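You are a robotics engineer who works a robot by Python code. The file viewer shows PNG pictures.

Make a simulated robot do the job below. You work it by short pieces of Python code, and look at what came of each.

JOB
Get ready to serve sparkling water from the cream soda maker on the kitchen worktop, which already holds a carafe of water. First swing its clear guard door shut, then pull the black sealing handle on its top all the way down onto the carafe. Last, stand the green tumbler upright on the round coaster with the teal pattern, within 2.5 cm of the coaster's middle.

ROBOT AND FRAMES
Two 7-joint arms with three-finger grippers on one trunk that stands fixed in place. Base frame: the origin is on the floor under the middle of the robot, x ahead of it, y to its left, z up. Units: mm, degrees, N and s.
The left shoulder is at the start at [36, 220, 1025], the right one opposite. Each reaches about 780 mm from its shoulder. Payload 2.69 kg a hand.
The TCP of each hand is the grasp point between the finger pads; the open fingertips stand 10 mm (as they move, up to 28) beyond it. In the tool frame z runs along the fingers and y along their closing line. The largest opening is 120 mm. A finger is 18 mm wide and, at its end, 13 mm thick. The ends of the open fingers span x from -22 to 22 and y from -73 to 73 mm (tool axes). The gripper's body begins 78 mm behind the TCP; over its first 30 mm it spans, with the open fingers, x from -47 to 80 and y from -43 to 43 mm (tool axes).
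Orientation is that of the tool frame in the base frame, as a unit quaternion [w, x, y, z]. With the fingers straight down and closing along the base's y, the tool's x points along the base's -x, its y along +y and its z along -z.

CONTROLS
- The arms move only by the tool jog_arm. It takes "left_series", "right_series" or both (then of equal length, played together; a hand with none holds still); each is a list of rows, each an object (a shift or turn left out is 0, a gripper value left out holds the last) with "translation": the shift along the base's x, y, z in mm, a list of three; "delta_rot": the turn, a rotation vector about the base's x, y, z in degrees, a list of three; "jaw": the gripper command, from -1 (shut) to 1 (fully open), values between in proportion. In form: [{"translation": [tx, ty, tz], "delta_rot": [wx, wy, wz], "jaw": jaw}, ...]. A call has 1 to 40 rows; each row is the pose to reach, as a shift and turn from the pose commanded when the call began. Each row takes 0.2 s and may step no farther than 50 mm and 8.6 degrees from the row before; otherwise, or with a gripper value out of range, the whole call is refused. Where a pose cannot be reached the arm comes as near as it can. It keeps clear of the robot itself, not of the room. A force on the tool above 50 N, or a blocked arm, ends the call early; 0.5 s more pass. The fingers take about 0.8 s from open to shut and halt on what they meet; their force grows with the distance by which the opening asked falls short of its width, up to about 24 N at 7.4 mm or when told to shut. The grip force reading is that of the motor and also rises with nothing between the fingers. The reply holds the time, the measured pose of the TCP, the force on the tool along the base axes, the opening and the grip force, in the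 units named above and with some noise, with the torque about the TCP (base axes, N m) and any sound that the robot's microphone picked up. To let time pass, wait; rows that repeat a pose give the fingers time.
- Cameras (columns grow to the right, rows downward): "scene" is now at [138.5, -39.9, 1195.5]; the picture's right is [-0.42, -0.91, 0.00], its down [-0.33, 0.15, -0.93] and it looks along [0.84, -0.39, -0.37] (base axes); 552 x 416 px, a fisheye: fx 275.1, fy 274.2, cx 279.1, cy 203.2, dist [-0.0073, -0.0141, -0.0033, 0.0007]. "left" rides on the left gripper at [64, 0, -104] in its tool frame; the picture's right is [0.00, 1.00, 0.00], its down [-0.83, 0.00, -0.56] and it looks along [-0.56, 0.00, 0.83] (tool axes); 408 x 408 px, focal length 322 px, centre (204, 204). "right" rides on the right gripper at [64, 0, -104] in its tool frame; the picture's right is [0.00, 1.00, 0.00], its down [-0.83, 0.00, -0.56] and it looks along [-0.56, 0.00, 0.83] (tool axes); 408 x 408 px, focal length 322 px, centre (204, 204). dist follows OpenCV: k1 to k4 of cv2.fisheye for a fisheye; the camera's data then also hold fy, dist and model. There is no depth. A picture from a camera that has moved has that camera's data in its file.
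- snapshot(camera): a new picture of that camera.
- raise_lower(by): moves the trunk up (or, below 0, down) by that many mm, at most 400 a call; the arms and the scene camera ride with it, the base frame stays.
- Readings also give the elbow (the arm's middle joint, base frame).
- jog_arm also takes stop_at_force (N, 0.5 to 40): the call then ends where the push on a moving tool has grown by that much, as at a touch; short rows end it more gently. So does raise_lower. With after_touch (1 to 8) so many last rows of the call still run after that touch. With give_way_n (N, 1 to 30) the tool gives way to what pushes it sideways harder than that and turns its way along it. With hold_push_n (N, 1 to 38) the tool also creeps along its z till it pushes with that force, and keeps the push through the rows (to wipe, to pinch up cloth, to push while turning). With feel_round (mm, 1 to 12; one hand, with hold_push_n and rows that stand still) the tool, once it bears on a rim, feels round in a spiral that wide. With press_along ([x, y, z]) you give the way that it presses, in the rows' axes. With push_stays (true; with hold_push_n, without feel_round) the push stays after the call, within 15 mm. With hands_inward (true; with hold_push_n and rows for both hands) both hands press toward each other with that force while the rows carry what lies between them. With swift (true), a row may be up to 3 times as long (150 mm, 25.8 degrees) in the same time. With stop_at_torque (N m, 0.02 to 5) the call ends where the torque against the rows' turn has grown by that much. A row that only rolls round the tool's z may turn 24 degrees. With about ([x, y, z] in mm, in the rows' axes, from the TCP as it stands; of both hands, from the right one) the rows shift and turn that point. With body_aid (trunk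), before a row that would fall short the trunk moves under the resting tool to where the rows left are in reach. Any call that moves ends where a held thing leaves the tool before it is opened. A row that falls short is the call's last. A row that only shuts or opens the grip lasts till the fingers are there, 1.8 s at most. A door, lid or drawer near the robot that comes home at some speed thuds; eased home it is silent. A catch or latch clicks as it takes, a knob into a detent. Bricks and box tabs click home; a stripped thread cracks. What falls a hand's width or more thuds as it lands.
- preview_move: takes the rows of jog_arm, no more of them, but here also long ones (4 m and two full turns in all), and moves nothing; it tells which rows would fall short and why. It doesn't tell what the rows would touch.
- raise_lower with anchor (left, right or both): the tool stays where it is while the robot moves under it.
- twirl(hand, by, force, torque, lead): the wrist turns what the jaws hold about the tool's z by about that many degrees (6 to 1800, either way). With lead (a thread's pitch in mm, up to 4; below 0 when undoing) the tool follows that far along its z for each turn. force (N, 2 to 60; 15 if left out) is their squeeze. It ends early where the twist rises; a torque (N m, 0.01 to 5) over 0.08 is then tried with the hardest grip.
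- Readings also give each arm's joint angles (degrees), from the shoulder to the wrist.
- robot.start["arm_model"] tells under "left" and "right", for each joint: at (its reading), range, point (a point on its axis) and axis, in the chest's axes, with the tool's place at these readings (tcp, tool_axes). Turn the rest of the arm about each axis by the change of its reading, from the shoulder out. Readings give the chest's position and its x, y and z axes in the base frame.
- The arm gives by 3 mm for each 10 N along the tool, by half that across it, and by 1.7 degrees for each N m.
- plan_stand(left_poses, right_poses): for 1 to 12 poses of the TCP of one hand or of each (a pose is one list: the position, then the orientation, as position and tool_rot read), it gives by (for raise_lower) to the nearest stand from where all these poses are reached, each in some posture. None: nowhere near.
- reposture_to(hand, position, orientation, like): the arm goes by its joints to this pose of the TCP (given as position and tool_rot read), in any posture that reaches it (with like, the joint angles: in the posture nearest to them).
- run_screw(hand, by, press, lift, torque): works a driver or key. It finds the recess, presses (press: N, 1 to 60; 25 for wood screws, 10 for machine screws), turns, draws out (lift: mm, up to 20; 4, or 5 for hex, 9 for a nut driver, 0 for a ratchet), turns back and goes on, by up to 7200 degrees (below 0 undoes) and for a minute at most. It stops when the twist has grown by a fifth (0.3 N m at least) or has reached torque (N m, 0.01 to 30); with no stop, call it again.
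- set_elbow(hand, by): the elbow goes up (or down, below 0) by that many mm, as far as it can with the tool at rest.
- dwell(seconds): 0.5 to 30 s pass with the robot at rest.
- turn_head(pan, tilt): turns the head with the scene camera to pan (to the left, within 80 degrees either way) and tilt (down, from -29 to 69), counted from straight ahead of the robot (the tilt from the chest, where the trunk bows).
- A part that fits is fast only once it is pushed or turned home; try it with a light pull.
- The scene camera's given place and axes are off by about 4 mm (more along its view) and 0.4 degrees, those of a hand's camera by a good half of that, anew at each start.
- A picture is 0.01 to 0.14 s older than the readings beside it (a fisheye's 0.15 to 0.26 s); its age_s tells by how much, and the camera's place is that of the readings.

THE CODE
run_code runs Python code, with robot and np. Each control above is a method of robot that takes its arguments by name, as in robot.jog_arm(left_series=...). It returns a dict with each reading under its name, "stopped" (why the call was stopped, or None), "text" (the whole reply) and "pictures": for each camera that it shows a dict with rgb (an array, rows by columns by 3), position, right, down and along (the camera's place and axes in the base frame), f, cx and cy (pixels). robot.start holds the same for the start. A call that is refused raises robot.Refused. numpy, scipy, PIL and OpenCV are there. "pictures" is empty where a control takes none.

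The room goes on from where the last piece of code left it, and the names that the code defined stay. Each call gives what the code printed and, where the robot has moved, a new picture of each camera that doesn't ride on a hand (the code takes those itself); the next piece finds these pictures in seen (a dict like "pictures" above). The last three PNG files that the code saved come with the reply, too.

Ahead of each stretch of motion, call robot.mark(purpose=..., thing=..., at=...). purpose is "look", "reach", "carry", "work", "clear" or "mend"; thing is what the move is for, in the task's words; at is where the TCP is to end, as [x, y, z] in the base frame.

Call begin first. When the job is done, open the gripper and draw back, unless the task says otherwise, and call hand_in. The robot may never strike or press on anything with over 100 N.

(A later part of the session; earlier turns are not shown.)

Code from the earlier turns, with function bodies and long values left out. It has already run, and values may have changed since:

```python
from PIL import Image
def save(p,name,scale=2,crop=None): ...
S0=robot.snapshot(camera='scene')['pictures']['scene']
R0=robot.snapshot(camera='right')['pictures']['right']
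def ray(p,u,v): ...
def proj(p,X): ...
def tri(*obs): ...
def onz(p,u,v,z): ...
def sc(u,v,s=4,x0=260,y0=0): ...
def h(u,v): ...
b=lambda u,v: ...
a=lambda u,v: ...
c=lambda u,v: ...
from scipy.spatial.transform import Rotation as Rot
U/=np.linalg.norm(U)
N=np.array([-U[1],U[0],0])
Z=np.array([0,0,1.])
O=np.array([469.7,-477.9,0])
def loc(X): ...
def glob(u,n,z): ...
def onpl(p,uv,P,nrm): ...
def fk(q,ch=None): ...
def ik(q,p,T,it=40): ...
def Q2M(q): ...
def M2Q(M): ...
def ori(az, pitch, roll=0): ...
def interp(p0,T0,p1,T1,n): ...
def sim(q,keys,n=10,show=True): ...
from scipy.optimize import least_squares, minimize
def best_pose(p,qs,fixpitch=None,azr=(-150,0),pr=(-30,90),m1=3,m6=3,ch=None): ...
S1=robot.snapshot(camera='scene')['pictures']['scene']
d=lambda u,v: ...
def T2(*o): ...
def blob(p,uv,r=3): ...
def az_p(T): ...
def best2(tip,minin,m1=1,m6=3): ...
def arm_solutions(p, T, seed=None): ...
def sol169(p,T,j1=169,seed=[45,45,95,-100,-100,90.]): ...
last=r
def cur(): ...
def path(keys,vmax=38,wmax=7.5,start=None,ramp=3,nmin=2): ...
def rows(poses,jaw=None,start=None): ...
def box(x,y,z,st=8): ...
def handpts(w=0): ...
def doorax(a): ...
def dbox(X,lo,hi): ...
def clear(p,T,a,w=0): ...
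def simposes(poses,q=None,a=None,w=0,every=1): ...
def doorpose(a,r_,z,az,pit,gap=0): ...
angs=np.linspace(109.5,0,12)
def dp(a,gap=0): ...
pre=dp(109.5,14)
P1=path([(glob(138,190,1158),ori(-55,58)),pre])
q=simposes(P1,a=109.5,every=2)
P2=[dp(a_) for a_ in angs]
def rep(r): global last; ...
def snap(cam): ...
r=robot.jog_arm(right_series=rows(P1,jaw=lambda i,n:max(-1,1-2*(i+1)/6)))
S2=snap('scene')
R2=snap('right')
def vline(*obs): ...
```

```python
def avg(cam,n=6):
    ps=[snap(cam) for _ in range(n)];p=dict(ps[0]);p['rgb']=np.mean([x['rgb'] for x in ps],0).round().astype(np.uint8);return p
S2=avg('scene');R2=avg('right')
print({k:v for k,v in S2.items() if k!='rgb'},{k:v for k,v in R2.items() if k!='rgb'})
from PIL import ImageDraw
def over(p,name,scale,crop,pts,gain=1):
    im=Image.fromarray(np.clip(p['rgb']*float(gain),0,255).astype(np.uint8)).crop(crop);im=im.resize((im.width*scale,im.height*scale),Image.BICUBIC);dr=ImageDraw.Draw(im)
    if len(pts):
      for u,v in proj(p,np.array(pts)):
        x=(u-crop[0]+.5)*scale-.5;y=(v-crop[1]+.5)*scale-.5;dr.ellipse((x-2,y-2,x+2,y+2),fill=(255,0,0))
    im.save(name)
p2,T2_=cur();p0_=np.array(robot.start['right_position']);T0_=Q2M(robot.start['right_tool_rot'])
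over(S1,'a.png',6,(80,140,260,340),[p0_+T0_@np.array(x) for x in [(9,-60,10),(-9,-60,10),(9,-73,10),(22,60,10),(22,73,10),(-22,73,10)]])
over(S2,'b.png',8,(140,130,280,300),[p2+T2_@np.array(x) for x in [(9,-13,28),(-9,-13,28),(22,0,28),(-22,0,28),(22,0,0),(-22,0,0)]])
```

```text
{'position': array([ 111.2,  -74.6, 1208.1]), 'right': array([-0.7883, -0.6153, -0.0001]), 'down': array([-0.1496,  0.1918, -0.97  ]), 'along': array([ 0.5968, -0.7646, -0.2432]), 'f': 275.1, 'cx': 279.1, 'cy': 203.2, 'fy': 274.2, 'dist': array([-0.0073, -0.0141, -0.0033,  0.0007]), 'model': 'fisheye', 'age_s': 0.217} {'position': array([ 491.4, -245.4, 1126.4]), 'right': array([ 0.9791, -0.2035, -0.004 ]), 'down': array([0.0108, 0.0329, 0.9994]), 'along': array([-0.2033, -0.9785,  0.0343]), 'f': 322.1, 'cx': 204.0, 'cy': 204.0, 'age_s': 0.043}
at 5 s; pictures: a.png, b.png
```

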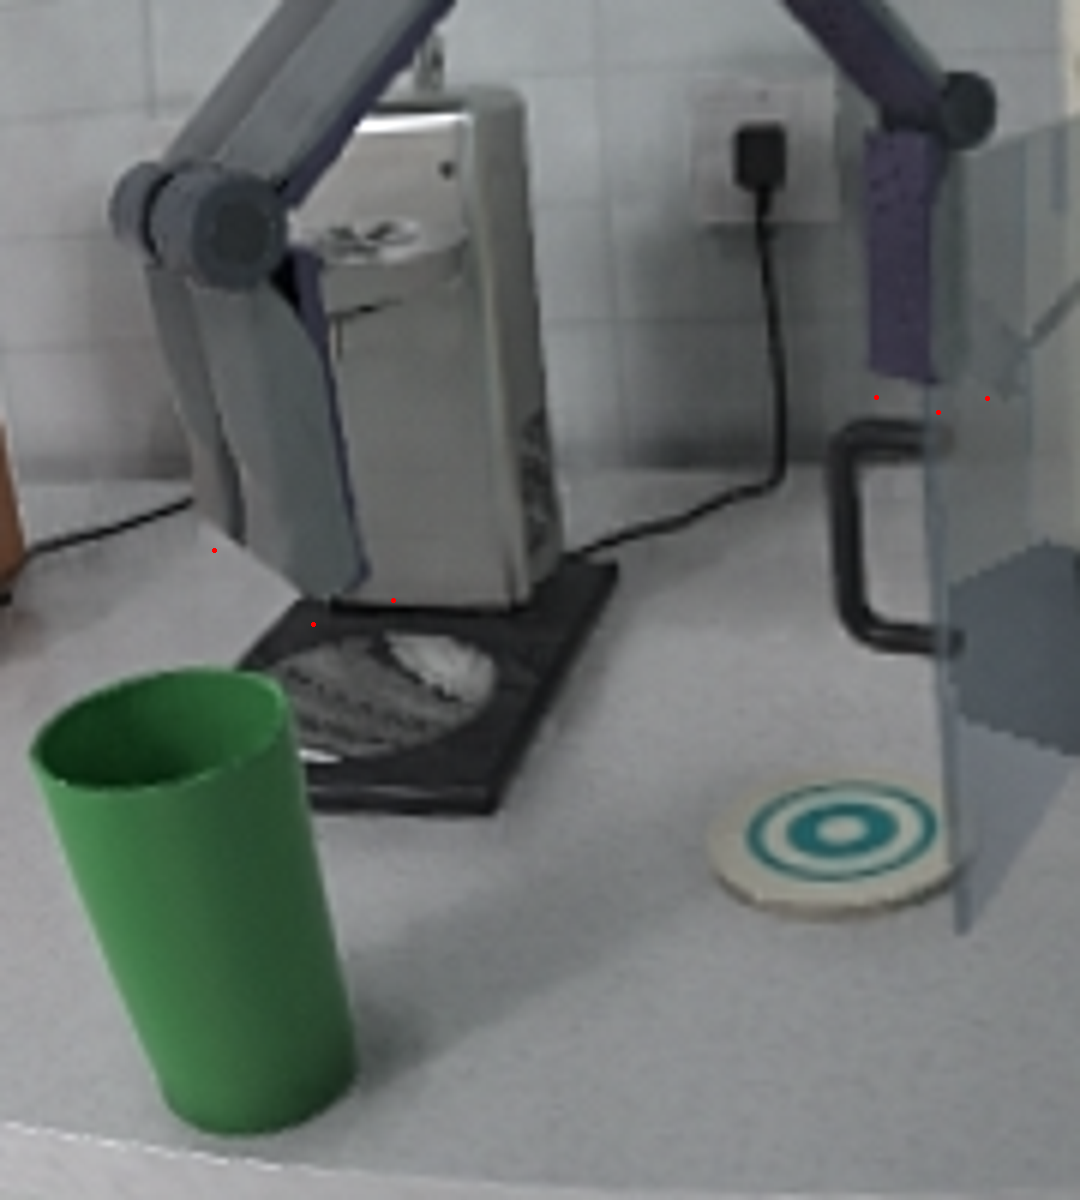

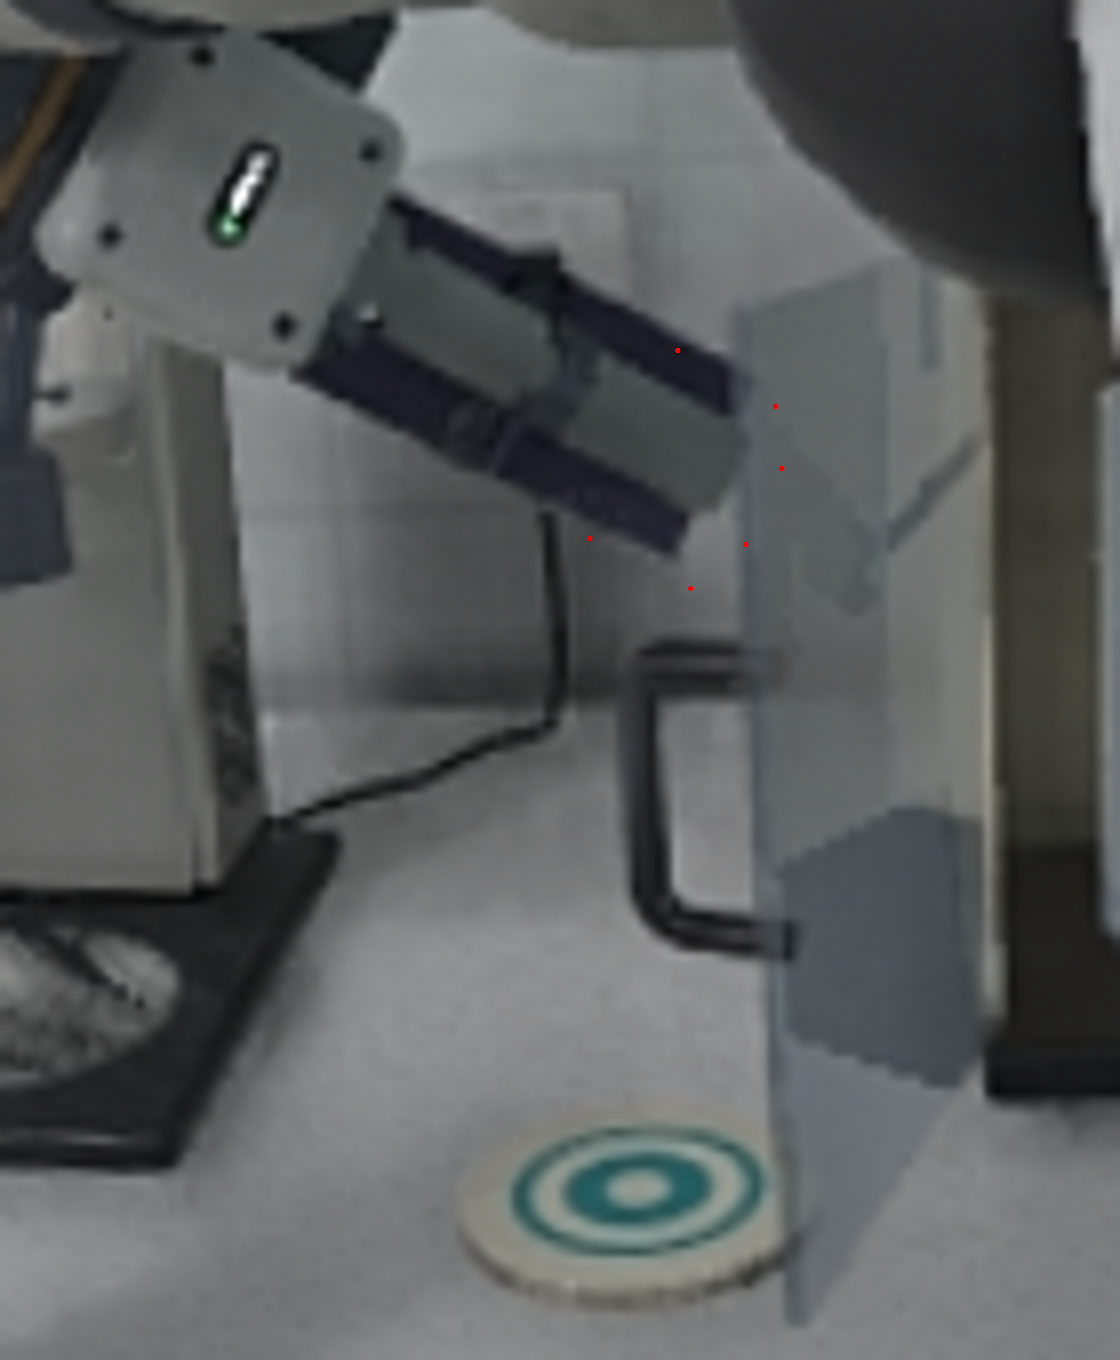

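```python
e6=lambda u,v: sc(u,v,6,80,140); e8=lambda u,v: sc(u,v,8,140,130)
def corr(p,x):
    M=np.array([p['right'],p['down'],p['along']]).T;M2=M@Rot.from_rotvec(np.radians(x[3:6])).as_matrix()
    q=dict(p);q['position']=np.array(p['position'])+M@x[:3];q['right'],q['down'],q['along']=M2.T;return q
FE={'coaster':[(S0,sc(380,961)),(S1,e6(841,830)),(S2,e8(637,1190)),(R0,h(142,423))],
'doorbot':[(S0,b(283,1040)),(S1,e6(962,935)),(R0,h(155,291))],
'doortop':[(S2,e8(740,311)),(R2,h(128,533))],
'btn1':[(S0,blob(S0,c(474,776),4)),(S1,blob(S1,d(480,430),4)),(R2,h(435,550))],
'btn2':[(S0,blob(S0,c(567,791),4)),(S1,blob(S1,d(541,430),4)),(R2,h(404,537))],
'press':[(S0,a(778,465)),(S1,e6(495,812)),(R0,h(293,542))],
'cup':[(S0,a(388,285)),(S1,e6(160,727)),(R0,h(514,578))],
'post':[(S2,e8(783,664)),(R2,h(203,160))],
'FL':[(S0,b(470,857)),(S1,d(369,1086))],'FR':[(S0,b(950,920)),(S1,d(688,1068))]}
KN=[(S1,p0_+T0_@np.array([9,-60,10]),e6(932,385)),(S1,p0_+T0_@np.array([-9,-60,10]),e6(868,372)),(S1,p0_+T0_@np.array([22,60,10]),e6(372,580)),(S1,p0_+T0_@np.array([-22,73,10]),e6(198,522)),
(S2,p2+T2_@np.array([22,0,27]),e8(677,558)),(S2,p2+T2_@np.array([-22,0,27]),e8(757,375))]
def bundle():
    names=list(FE)
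    def res(x):
        cx=lambda p:corr(p,x[:6] if p.get('model') else x[6:12])
        r_=[x[:12]/np.array([3,3,5,.4,.4,.4,2,2,3,.25,.25,.25])]
        for i,nm in enumerate(names):
            for p,uv in FE[nm]: r_.append((proj(cx(p),x[12+3*i:15+3*i])[0]-uv)/(0.5 if p.get('model') else 1.0))
        for p,X,uv in KN: r_.append((proj(cx(p),X)[0]-uv)/1.2)
        return np.concatenate(r_)
    s=least_squares(res,np.r_[np.zeros(12),np.concatenate([tri(*[(p,*uv) for p,uv in FE[n]])[0] for n in names])],loss='soft_l1')
    print(s.x[:12].round(2),s.cost)
    for i,nm in enumerate(names):print(nm,loc(s.x[12+3*i:15+3*i]),s.x[12+3*i:15+3*i].round(1))
    print(s.fun.round(1))
    return s.x
XB=bundle()
def C(p): return corr(p,XB[:6] if p.get('model') else XB[6:12])
print('rod',vline((C(R2),*h(506,675)),(C(S1),*d(517,320)),(C(S0),*c(520,600))))
print('side wall front edge',vline((C(R2),*h(520,150)),(C(S1),*d(370,800))))
```

```text
[ 2.13  1.82  3.12 -0.58 -0.15  0.01 -1.26  0.4  -2.33 -0.09 -0.12  0.13] 6.2143107400142235
coaster [ 92.9  38.9 917.4] [ 508.8 -385.1  917.4]
doorbot [ 48.2 129.8 933.9] [ 413.2 -351.4  933.9]
doortop [  49.2  130.1 1154.7] [ 413.8 -350.5 1154.7]
btn1 [ -49.9  -14.2 1199.9] [ 444.  -523.  1199.9]
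btn2 [ -74.9  -14.3 1199.6] [ 426.2 -540.5 1199.6]
press [222.   27.8 918.5] [ 608.7 -302.6  918.5]
cup [ 256.8  182.  1026.3] [ 525.6 -168.1 1026.3]
post [  44.3  113.9 1080.5] [ 421.6 -365.5 1080.5]
FL [ -0.6  -2.  918.8] [ 470.7 -479.7  918.8]
FR [-146.7   -7.4  916. ] [ 370.1 -585.9  916. ]
[ 0.7  0.6  0.6 -1.5 -0.4  0.  -0.6  0.2 -0.8 -0.3 -0.5  0.5 -0.  -0.4 -0.3  0.4  0.7 -0.   0.2  0.2 -0.4  0.3 -0.1 -0.4 -0.4 -0.4 -0.2 -0.8 -0.1 -0.3  0.2  0.  -0.1  0.1  0.   0.1 -0.   0.2  0.2
  0.4  0.1  0.7 -0.4 -0.3 -0.2 -0.  -0.7 -0.8  0.8 -0.  -0.3  0.5  0.2  0.5 -0.1  0.3  0.   0.1 -0.1 -0.6  0.2  0.5  0.   0.1 -0.  -0.1 -0.3  0.2 -0.1 -0.   0.4 -0.7 -0.1  0.5  0.4 -0.2  0.9 -0.2]
rod (array([-75.1, -80.1]), array([ 0. ,  0.2, -0.2]))
side wall front edge (array([ -4.4, -20.5]), array([-0.,  0.]))
at 5 s; pictures: none, as the robot has not moved
```

```python
HG=glob(-2,-13,0)
print(loc(onz(C(S1),*d(369,1086),911)),loc(onz(C(S1),*d(688,1068),911)),'counter end',loc(onz(C(S1),*h(858,622),911)),loc(onz(C(S1),*d(710,820),911)))
def clear(p,T,a,w=0):
    X=handpts(w)@T.T+p;Lc=np.stack([(X-O)@U,(X-O)@N,X[:,2]],1);dv,nv=doorax(a);D=np.stack([(X-HG)@dv,(X-HG)@nv,X[:,2]],1)
    return dict(door=round(dbox(D,(0,-2,932),(152,2,1157))),hdl=round(dbox(D,(128,0,1015),(142,37,1088))),mach=round(dbox(Lc,(-152,-260,911),(0,-15,1240))),cup=round(dbox(Lc,(218,143,911),(296,221,1028))),press=round(dbox(Lc,(225,-200,911),(350,20,1450))))
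def dp(a,gap=0): return doorpose(a,np.interp(a,[0,109],[86,95]),np.interp(a,[15,90,109.5],[1055,1098,1110]),np.interp(a,[0,40,109.5],[-95,-99,-102]),np.interp(a,[20,109.5],[30,32]),gap)
angs=np.r_[109.5,np.linspace(105,16,13),12]
P2=[dp(109.5,7)]+[dp(a_) for a_ in angs]
q=simposes(P2,a=np.r_[109.5,angs],every=2)
simposes([dp(5),dp(0)],q,a=[5,0])
print(robot.preview_move(right_series=rows(P2+[dp(0)]))['text'])
```

```text
[ -1.2 -18.  911. ] [-149.7  -16.7  911. ] counter end [-283.1  214.9  911. ] [-276.9 -406.2  911. ]
0 [  70.   82. 1125.] [-102.   32.    0.] [ 159.   12.   31.   60.  -81. -115.  110.] elb [ -13.  312. 1228.] e 0.0 {'door': 7, 'hdl': 17, 'mach': 82, 'cup': 79, 'press': 94}
2 [  57.   88. 1122.] [-102.   32.   -0.] [ 162.   14.   31.   66.  -80. -114.  113.] elb [ -30.  311. 1237.] e 0.0 {'door': 0, 'hdl': 16, 'mach': 80, 'cup': 84, 'press': 107}
4 [  31.   94. 1113.] [-101.   32.   -0.] [ 166.   19.   30.   77.  -80. -113.  118.] elb [ -60.  310. 1247.] e 0.0 {'door': 0, 'hdl': 16, 'mach': 79, 'cup': 91, 'press': 127}
6 [   6.   93. 1104.] [-101.   31.   -0.] [ 170.   23.   29.   85.  -82. -112.  120.] elb [ -86.  307. 1251.] e 0.0 {'door': 0, 'hdl': 9, 'mach': 77, 'cup': 102, 'press': 142}
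8 [ -16.   87. 1096.] [-100.   31.   -0.] [ 170.   29.   32.   90.  -87. -114.  122.] elb [-114.  291. 1241.] e 0.0 {'door': 0, 'hdl': 11, 'mach': 71, 'cup': 115, 'press': 152}
10 [ -35.   76. 1087.] [-99.  31.  -0.] [ 170.   34.   32.   93.  -92. -115.  121.] elb [-134.  279. 1230.] e 0.5 {'door': 0, 'hdl': 19, 'mach': 60, 'cup': 129, 'press': 156}
12 [ -50.   62. 1078.] [-98.  30.   0.] [ 170.   39.   32.   95.  -97. -115.  120.] elb [-151.  270. 1220.] e 0.0 {'door': 0, 'hdl': 26, 'mach': 45, 'cup': 140, 'press': 158}
14 [ -62.   44. 1070.] [-97.  30.  -0.] [ 170.   42.   31.   96. -101. -112.  118.] elb [-163.  265. 1211.] e 0.0 {'door': 0, 'hdl': 27, 'mach': 27, 'cup': 141, 'press': 156}
15 [ -64.   39. 1069.] [-96.  30.  -0.] [ 170.   42.   31.   95. -102. -112.  117.] elb [-165.  264. 1210.] e 0.1 {'door': 0, 'hdl': 28, 'mach': 21, 'cup': 142, 'press': 155}
0 [ -68.   29. 1069.] [-96.  30.  -0.] [ 170.   43.   30.   94. -103. -110.  115.] elb [-167.  262. 1208.] e 0.0 {'door': 0, 'hdl': 29, 'mach': 11, 'cup': 145, 'press': 152}
1 [ -70.   22. 1069.] [-95.  30.   0.] [ 170.   43.   30.   93. -104. -109.  114.] elb [-168.  261. 1206.] e 0.0 {'door': 0, 'hdl': 30, 'mach': 4, 'cup': 148, 'press': 150}
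every row is in reach
at 5 s; pictures: scene
```

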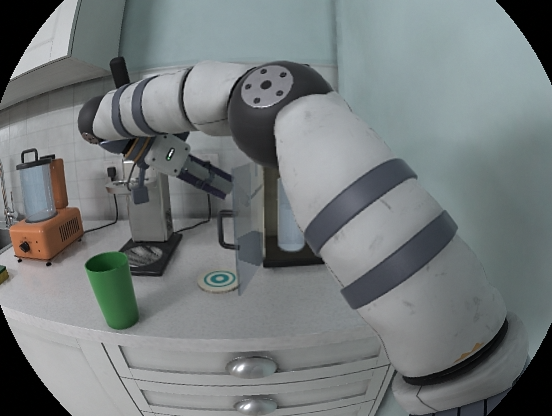

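```python
robot.mark(purpose="work",thing="clear guard door",at=[float(x) for x in dp(0)[0].round()])
r=robot.jog_arm(right_series=rows(P2));rep(r)
S3=avg('scene');R3=avg('right')
save(S3,'a.png',5,(170,40,370,310));save(R3,'b.png')
```

```text
stopped: None | t 9.1 | tcp [396.4, -497.1, 1068.2] [ -65.8   37.6 1068.2] [-96.3  30.2   0.1]
 F [-0.2 -0.1  0.1] F(u,n) -0.2 0.1 M [0.03, 0.0, 0.01] w 0.1 19.5
 q [169.2, 43.0, 31.7, 95.1, -102.5, -112.1, 116.8] elbow [-164.7  261.4 1206.9] chest [16.8, 0.6, 1032.4]
 > right joints allow a turn about the tool's z of: [50.0, -280.0]
at 9 s; pictures: scene, a.png, b.png
```

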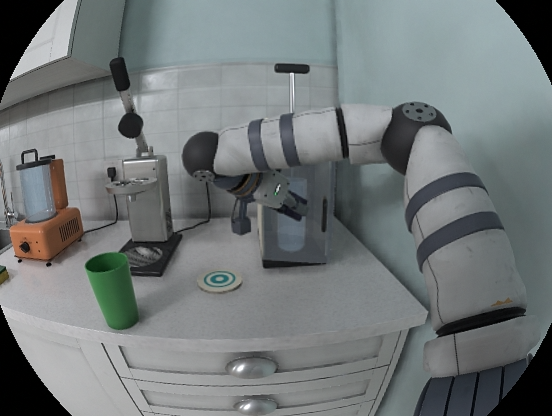

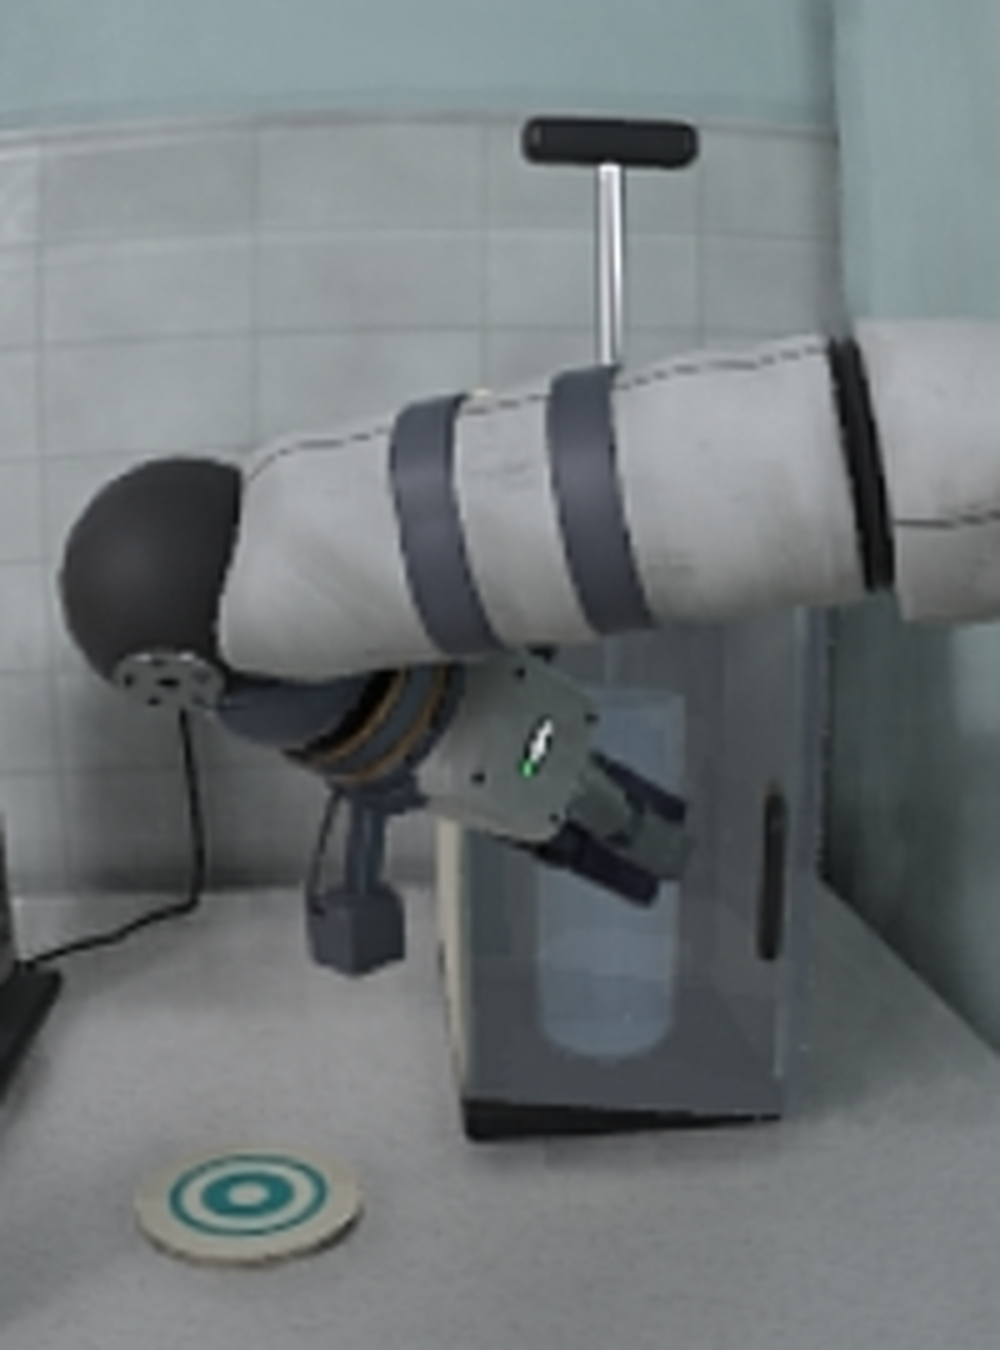

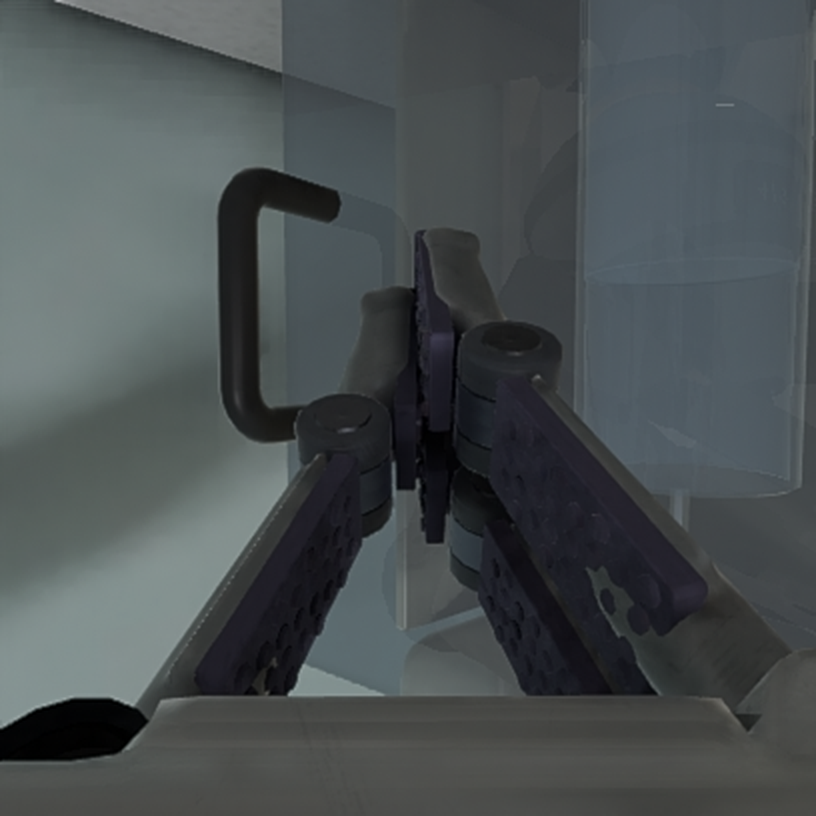

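```python
p,T=cur()
dv=-N-0.12*U
P3=[(p+dv*s,T) for s in np.r_[4,8,12,15,np.arange(17,31,1.6)]]
r=robot.jog_arm(right_series=rows(P3),stop_at_force=5);rep(r)
S4=avg('scene');R4=avg('right')
save(S4,'a.png',5,(170,40,370,310));over(R4,'b.png',2,(0,0,408,408),[],1.5)
```

```text
stopped: stopped in row 12 (right hand): the force on the tool changed by as much as was asked; the commanded pose now lies on the row's line, as far along as the tool got | t 12.0 | tcp [410.1, -512.9, 1066.5] [ -67.1   16.7 1066.5] [-96.4  30.2   0.2]
 F [-1.5  1.   1.1] F(u,n) -0.4 1.8 M [-0.04, -0.02, -0.05] w 0.1 20.0
 q [167.2, 42.4, 30.5, 89.8, -104.1, -108.8, 113.7] elbow [-159.5  258.4 1204.3] chest [16.6, 0.8, 1032.4]
 > right joints allow a turn about the tool's z of: [60.0, -280.0]
 > stopped in row 12 (right hand): the force on the tool changed by as much as was asked; the commanded pose now lies on the row's line, as far along as the tool got
at 12 s; pictures: scene, a.png, b.png
```

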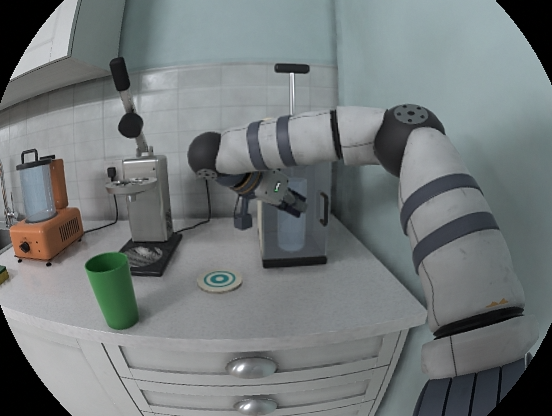

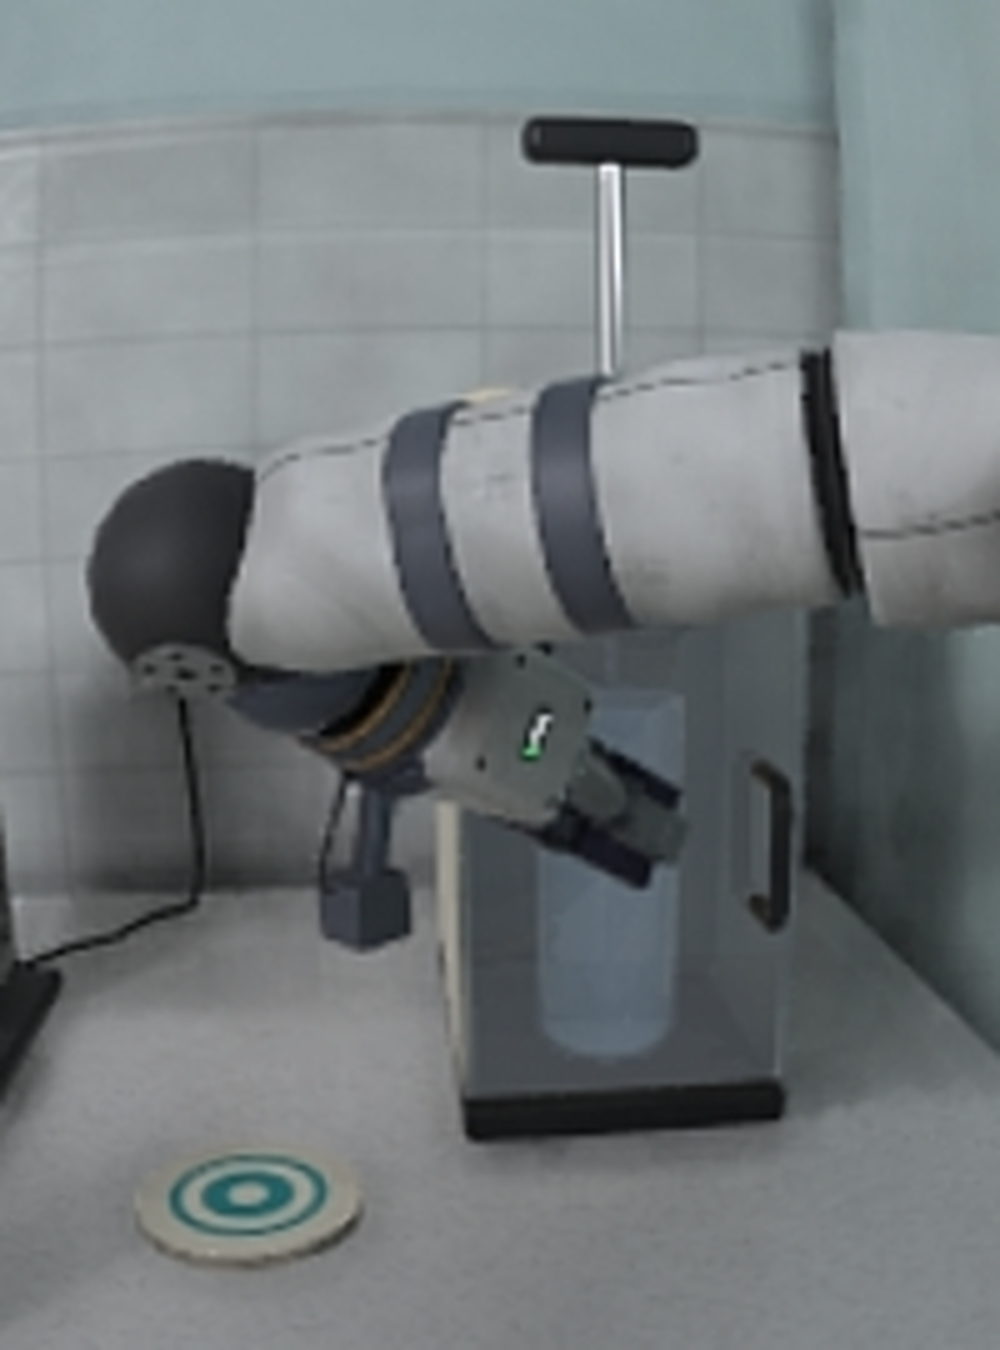

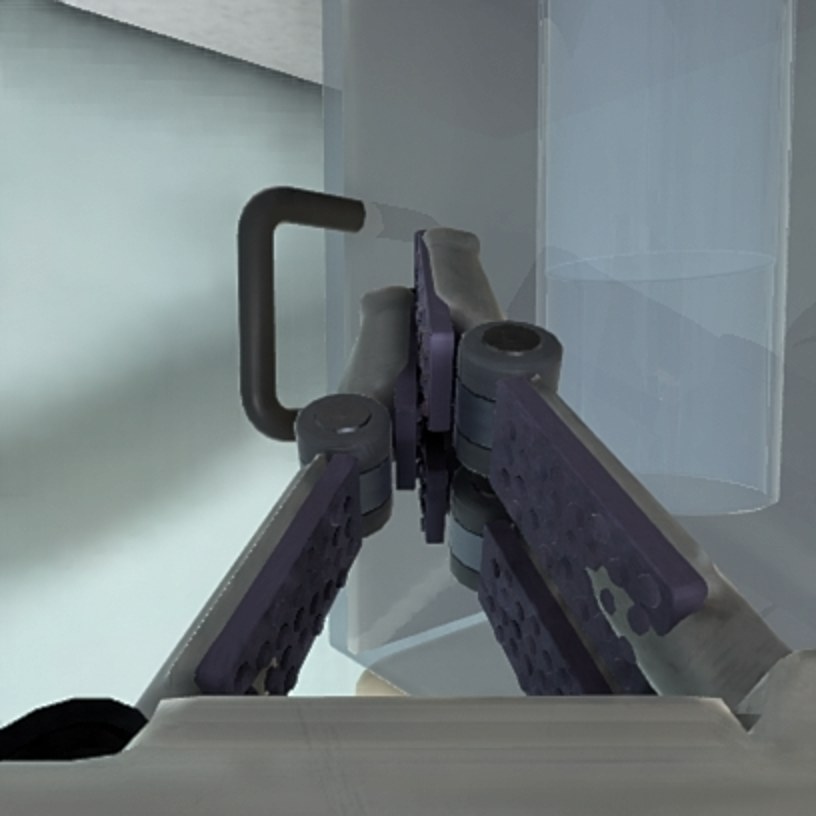

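```python
f5=lambda u,v: sc(u,v,5,170,40)
over(R4,'a.png',10,(140,0,220,100),[],2.2);over(R4,'b.png',10,(140,270,240,360),[],2.2);over(S4,'c.png',12,(250,215,340,275),[],1.8)
for u_ in (323,330,343,348): print(u_,loc(onpl(C(R4),h(u_,130),glob(-150,0,0),U)))
for u_ in (283,396,403): print('R3',u_,loc(onpl(C(R3),h(u_,130),glob(-150,0,0),U)))
for uv in ((521,142),(698,144),(610,118),(610,165),(598,250),(622,250)): print(uv,loc(onpl(C(S4),f5(*uv),glob(0,-80,0),N)))
print('door bottom',loc(onz(C(S4),*f5(470,1097),932)),loc(onz(C(S4),*f5(778,1081),932)))
print('tube',vline((C(R3),*h(679,510)),(C(S1),*d(515,560))))
```

```text
323 [-150.   -14.   989.3]
330 [-150.   -16.6  988.7]
343 [-150.   -21.5  987.6]
348 [-150.   -23.4  987.1]
R3 283 [-150.    21.3  992.5]
R3 396 [-150.   -22.8  982.4]
R3 403 [-150.   -25.9  981.7]
(521, 142) [ -32.8  -80.  1357.3]
(698, 144) [-113.6  -80.  1359.6]
(610, 118) [ -73.1  -80.  1370.2]
(610, 165) [ -73.   -80.  1347.3]
(598, 250) [ -67.4  -80.  1306.7]
(622, 250) [ -78.3  -80.  1307. ]
door bottom [ -2.7 -17.8 932. ] [-144.2  -16.3  932. ]
tube (array([-75.2, -82.3]), array([0., 0.]))
at 12 s; pictures: a.png, b.png, c.png
```

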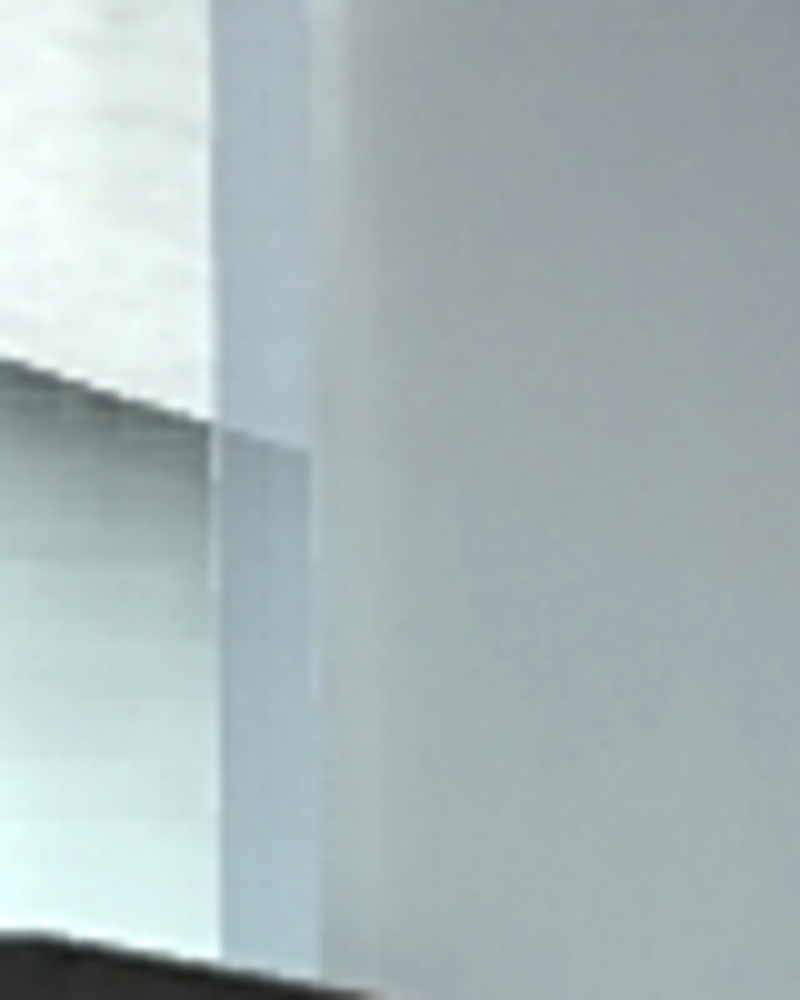

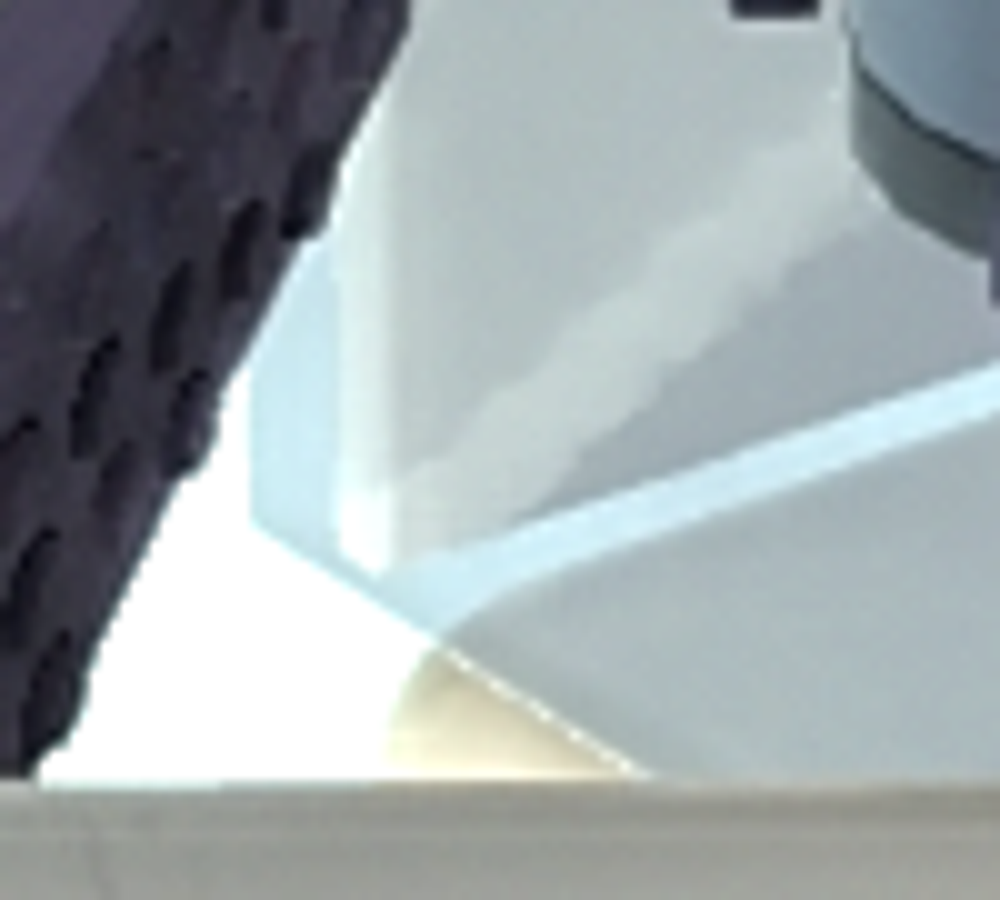

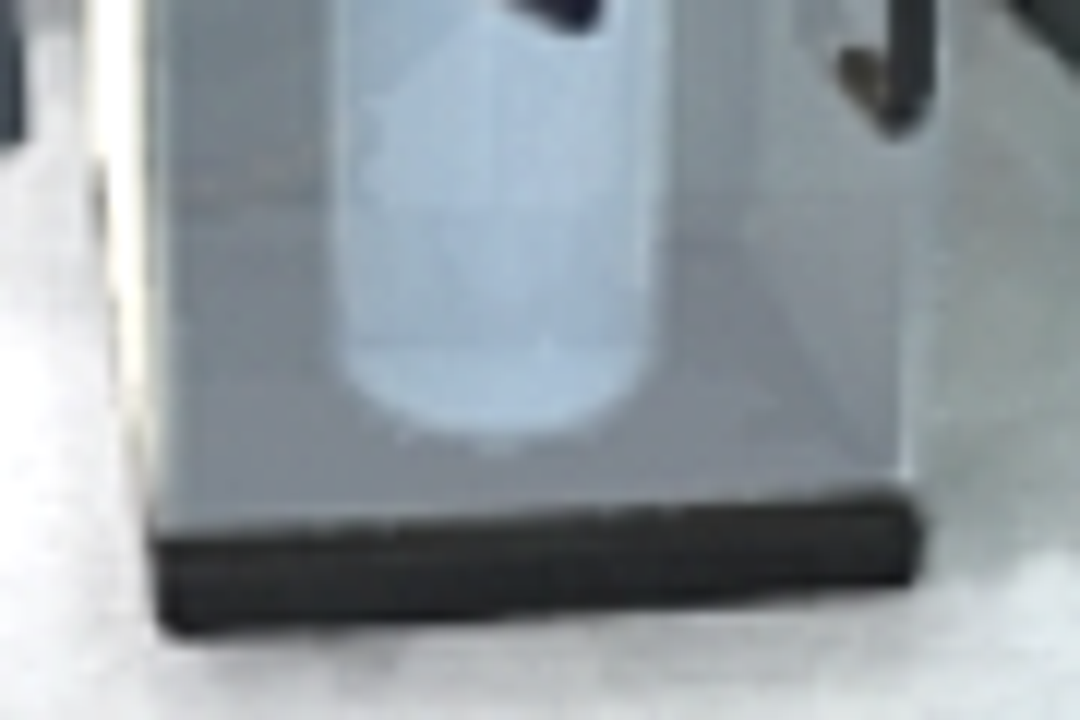

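```python
AZN=np.degrees(np.arctan2(-N[1],-N[0]))
def oriH(pit,yaw): return ori(AZN,pit,90)@Rot.from_euler('y',-yaw,degrees=True).as_matrix()
BARZ=1358.5
def clear(p,T,a,w=0):
    X=handpts(w)@T.T+p;Lc=np.stack([(X-O)@U,(X-O)@N,X[:,2]],1)
    return dict(hdl=round(dbox(Lc,(-144,-15,1015),(-128,24,1088))),mach=round(dbox(Lc,(-152,-260,911),(0,-14,1240))),bar=round(dbox(Lc,(-114,-91,BARZ-11),(-33,-69,BARZ+11))),rod=round(dbox(Lc,(-80,-86,1230),(-69,-75,BARZ-11))),press=round(dbox(Lc,(225,-200,911),(350,20,1450))))
TH=oriH(12,15);print(az_p(TH))
G=glob(-53,-78,BARZ)
preH=(G-TH[:,2]*48+U*14,TH)
P4=path([(glob(-40,42,1105),ori(-97,27,5)),(glob(-2,26,1235),ori(-86,20,40)),(glob(-10,2,1335),ori(-70,14,75)),preH])
q=simposes(P4,a=0,w=60)
q=simposes([(G,TH)]+[(G-Z*s,TH) for s in (20,40,60,80)],q)
print(clear(G,TH,0,60))
print(robot.preview_move(right_series=rows(P4+[(G,TH),(G-80*Z,TH)]))['text'])
```

```text
(np.float64(-60.88679036272015), np.float64(11.585339793287533), np.float64(86.85112209750858))
0 [ -61.   23. 1075.] [-97.  29.   1.] [ 168.   41.   31.   90. -103. -110.  115.] elb [-155.  260. 1208.] e 0.0 {'hdl': 27, 'mach': 0, 'bar': 213, 'rod': 138, 'press': 139}
1 [ -48.   35. 1092.] [-97.  28.   3.] [ 168.   38.   33.   89. -102. -113.  117.] elb [-143.  266. 1216.] e 0.0 {'hdl': 45, 'mach': 0, 'bar': 208, 'rod': 137, 'press': 137}
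2 [ -31.   47. 1121.] [-97.  26.   8.] [ 168.   34.   34.   86. -101. -115.  120.] elb [-126.  277. 1228.] e 0.0 {'hdl': 72, 'mach': 9, 'bar': 196, 'rod': 123, 'press': 133}
3 [ -18.   47. 1153.] [-95.  24.  15.] [ 169.   30.   35.   82. -101. -115.  122.] elb [-114.  287. 1238.] e 0.0 {'hdl': 94, 'mach': 11, 'bar': 179, 'rod': 104, 'press': 126}
4 [ -11.   42. 1181.] [-92.  23.  23.] [ 170.   28.   35.   78. -103. -113.  123.] elb [-108.  294. 1243.] e 0.0 {'hdl': 109, 'mach': 7, 'bar': 151, 'rod': 91, 'press': 120}
5 [  -6.   34. 1206.] [-89.  22.  31.] [ 170.   27.   37.   74. -106. -112.  125.] elb [-105.  298. 1246.] e 0.0 {'hdl': 125, 'mach': 2, 'bar': 126, 'rod': 86, 'press': 115}
6 [  -3.   27. 1229.] [-87.  20.  38.] [ 170.   27.   39.   70. -110. -111.  127.] elb [-104.  298. 1247.] e 0.0 {'hdl': 141, 'mach': 4, 'bar': 104, 'rod': 84, 'press': 110}
7 [  -0.   23. 1252.] [-84.  19.  46.] [ 170.   27.   42.   68. -113. -109.  129.] elb [-104.  300. 1248.] e 0.0 {'hdl': 159, 'mach': 16, 'bar': 83, 'rod': 82, 'press': 105}
8 [   0.   20. 1273.] [-81.  18.  53.] [ 170.   28.   46.   66. -118. -108.  132.] elb [-107.  299. 1248.] e 0.0 {'hdl': 176, 'mach': 30, 'bar': 68, 'rod': 82, 'press': 103}
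9 [  -0.   18. 1294.] [-78.  16.  60.] [ 170.   29.   50.   65. -122. -107.  134.] elb [-112.  297. 1247.] e 0.0 {'hdl': 193, 'mach': 30, 'bar': 59, 'rod': 80, 'press': 104}
10 [  -4.   13. 1314.] [-75.  15.  67.] [ 170.   31.   55.   64. -126. -105.  136.] elb [-119.  295. 1245.] e 0.0 {'hdl': 208, 'mach': 34, 'bar': 53, 'rod': 75, 'press': 109}
11 [  -9.    4. 1333.] [-71.  14.  74.] [ 170.   33.   59.   62. -130. -102.  138.] elb [-127.  292. 1242.] e 0.0 {'hdl': 223, 'mach': 45, 'bar': 43, 'rod': 67, 'press': 116}
12 [ -17.  -13. 1351.] [-66.  13.  81.] [ 170.   35.   62.   59. -132.  -96.  138.] elb [-136.  288. 1239.] e 0.0 {'hdl': 236, 'mach': 62, 'bar': 29, 'rod': 56, 'press': 127}
13 [ -23.  -26. 1362.] [-62.  12.  85.] [ 170.   36.   64.   57. -132.  -92.  138.] elb [-141.  286. 1237.] e 0.0 {'hdl': 244, 'mach': 70, 'bar': 23, 'rod': 47, 'press': 135}
14 [ -27.  -33. 1368.] [-61.  12.  87.] [ 170.   37.   65.   55. -132.  -89.  138.] elb [-142.  285. 1236.] e 0.0 {'hdl': 247, 'mach': 76, 'bar': 24, 'rod': 40, 'press': 140}
0 [ -53.  -78. 1358.] [-61.  12.  87.] [ 167.   38.   64.   47. -132.  -80.  134.] elb [-140.  274. 1225.] e 0.0 
1 [ -53.  -78. 1338.] [-61.  12.  87.] [ 167.   42.   63.   55. -134.  -83.  138.] elb [-158.  268. 1216.] e 0.0 
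2 [ -53.  -78. 1318.] [-61.  12.  87.] [ 168.   46.   63.   62. -135.  -84.  142.] elb [-173.  262. 1206.] e 0.0 
3 [ -53.  -78. 1298.] [-61.  12.  87.] [ 168.   49.   62.   68. -136.  -85.  145.] elb [-185.  257. 1196.] e 0.0 
4 [ -53.  -78. 1278.] [-61.  12.  87.] [ 167.   52.   61.   73. -138.  -87.  148.] elb [-195.  253. 1187.] e 0.0 
{'hdl': 234, 'mach': 66, 'bar': 17, 'rod': 3, 'press': 161}
every row is in reach
at 12 s; pictures: scene
```

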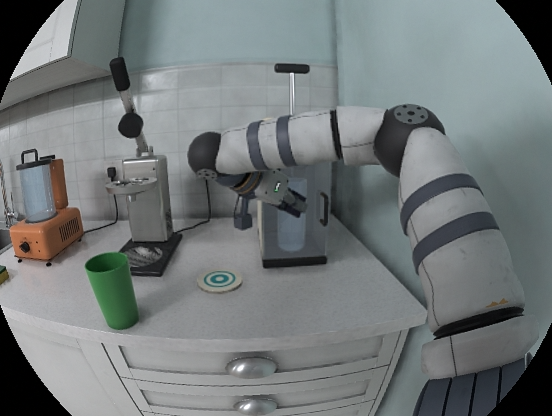

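```python
P4=path([(glob(-40,44,1100),ori(-97,27,4)),(glob(4,32,1232),ori(-86,20,40)),(glob(-6,5,1335),ori(-70,14,75)),preH])
print([clear(p,T,0,0 if i<8 else 64)['mach'] for i,(p,T) in enumerate(P4)])
rw=rows(P4,jaw=lambda i,n:-1 if i<7 else min(0.07,-1+(i-6)*0.3))
print(robot.preview_move(right_series=rw)['text'])
robot.mark(purpose="reach",thing="black sealing handle",at=[float(x) for x in G.round()])
r=robot.jog_arm(right_series=rw);rep(r)
S5=avg('scene');R5=avg('right')
save(S5,'a.png',5,(190,10,390,280));save(R5,'b.png')
```

```text
[6, 20, 34, 37, 33, 23, 16, 11, 37, 34, 36, 44, 61, 69, 74]
every row is in reach
stopped: None | t 15.4 | tcp [474.4, -521.4, 1368.0] [ -27.1  -34.4 1368. ] [-60.7  11.5  86.6]
 F [-0.3  0.4  0.1] F(u,n) 0.1 0.5 M [0.01, 0.0, -0.01] w 64.4 0.1
 q [168.4, 37.4, 67.3, 55.3, -134.1, -89.3, 137.0] elbow [-143.9  281.8 1232.1] chest [16.6, 0.6, 1032.9]
 > right joints allow a turn about the tool's z of: [40.0, -310.0]
at 15 s; pictures: scene, a.png, b.png
```

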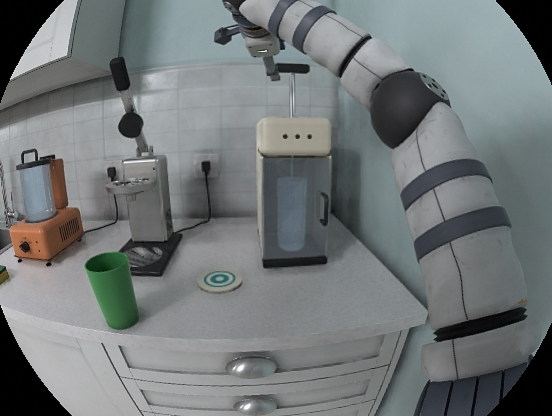

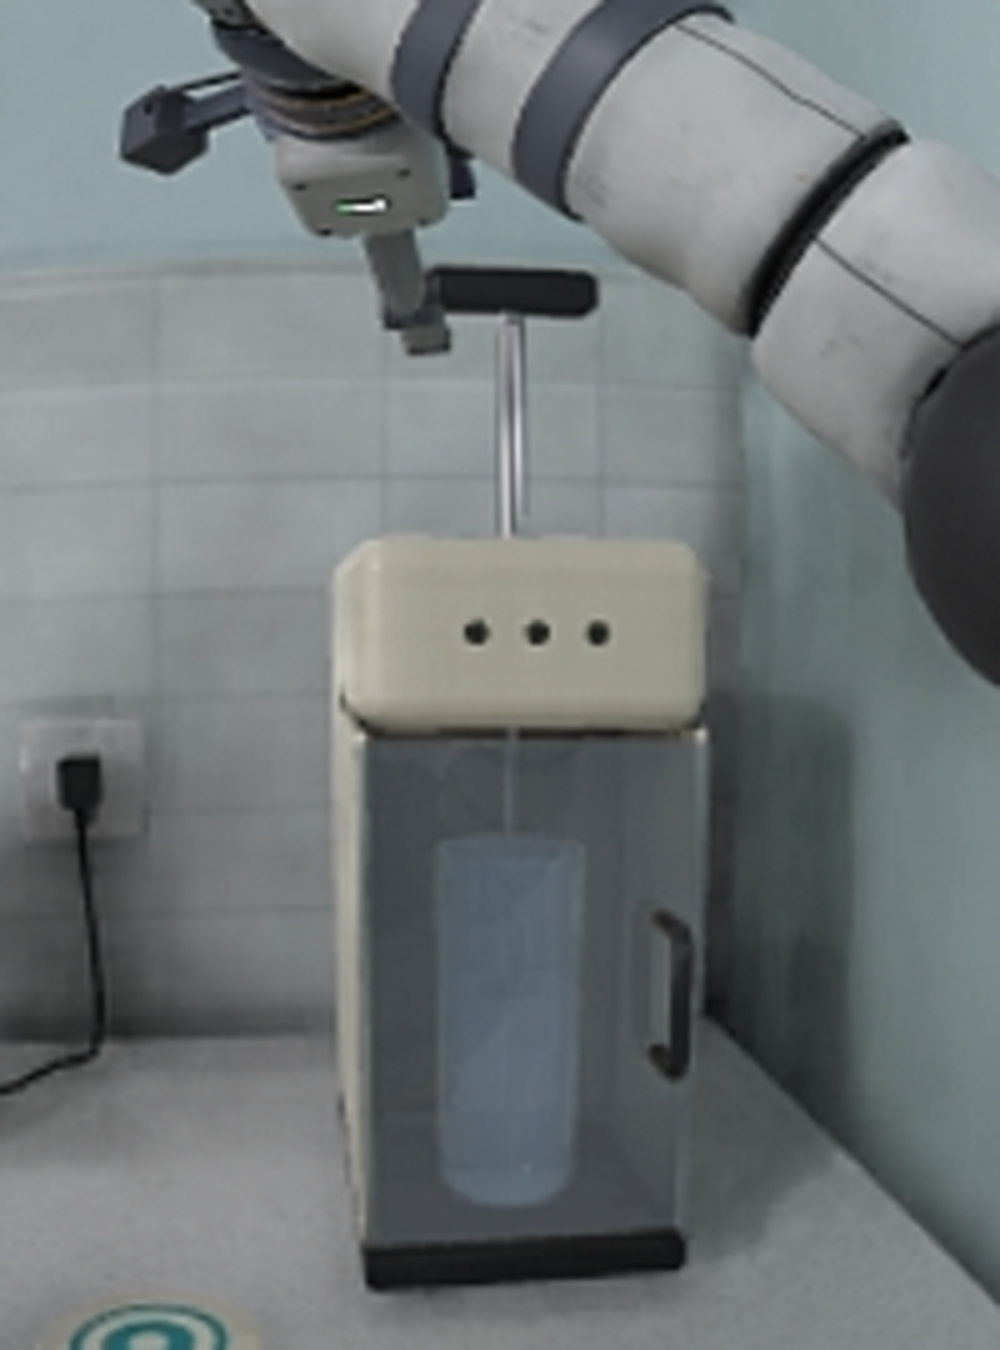

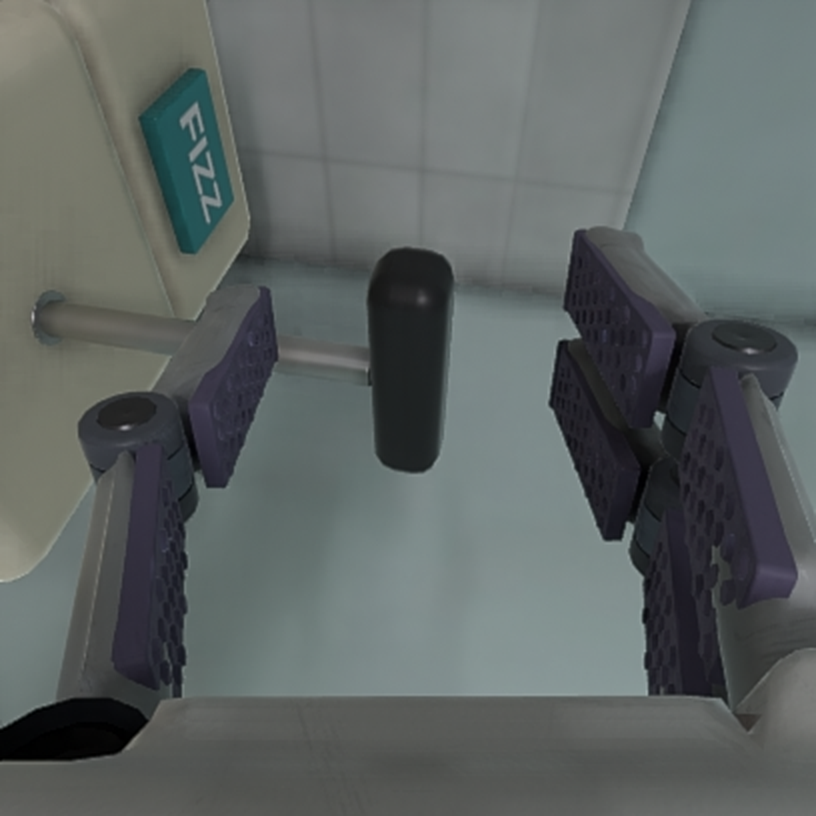

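```python
g5=lambda u,v: sc(u,v,5,190,10)
print('rod top',T2((C(R5),*h(370,366)),(C(S5),*g5(511,316))))
print('rod',vline((C(R5),*h(320,358)),(C(S5),*g5(510,400))),vline((C(R5),*h(60,320)),(C(S5),*g5(510,520))))
print('hole',loc(onpl(C(R5),h(47,318),glob(-74,0,0),U)))
print('bar ends',T2((C(R5),*h(411,285)),(C(S4),*f5(527,142))),T2((C(R5),*h(408,445)),(C(S4),*f5(692,144))))
print('fizz',loc(onz(C(R5),*h(140,118),1238)),loc(onz(C(R5),*h(183,253),1238)))
```

```text
rod top (array([ -73.2,  -79.6, 1346.4]), [0.8, 0.8])
rod (array([-73.2, -80.2]), array([-0., -0.])) (array([-72.9, -78.9]), array([0., 0.]))
hole [ -74.   -79.9 1239.2]
bar ends (array([ -35.9,  -74.9, 1357.5]), [1.7, 1.7]) (array([-110.4,  -81.1, 1358.4]), [1.4, 1.4])
fizz [ -46.4 -162.3 1238. ] [-106.7 -163.6 1238. ]
at 15 s; pictures: none, as the robot has not moved
```

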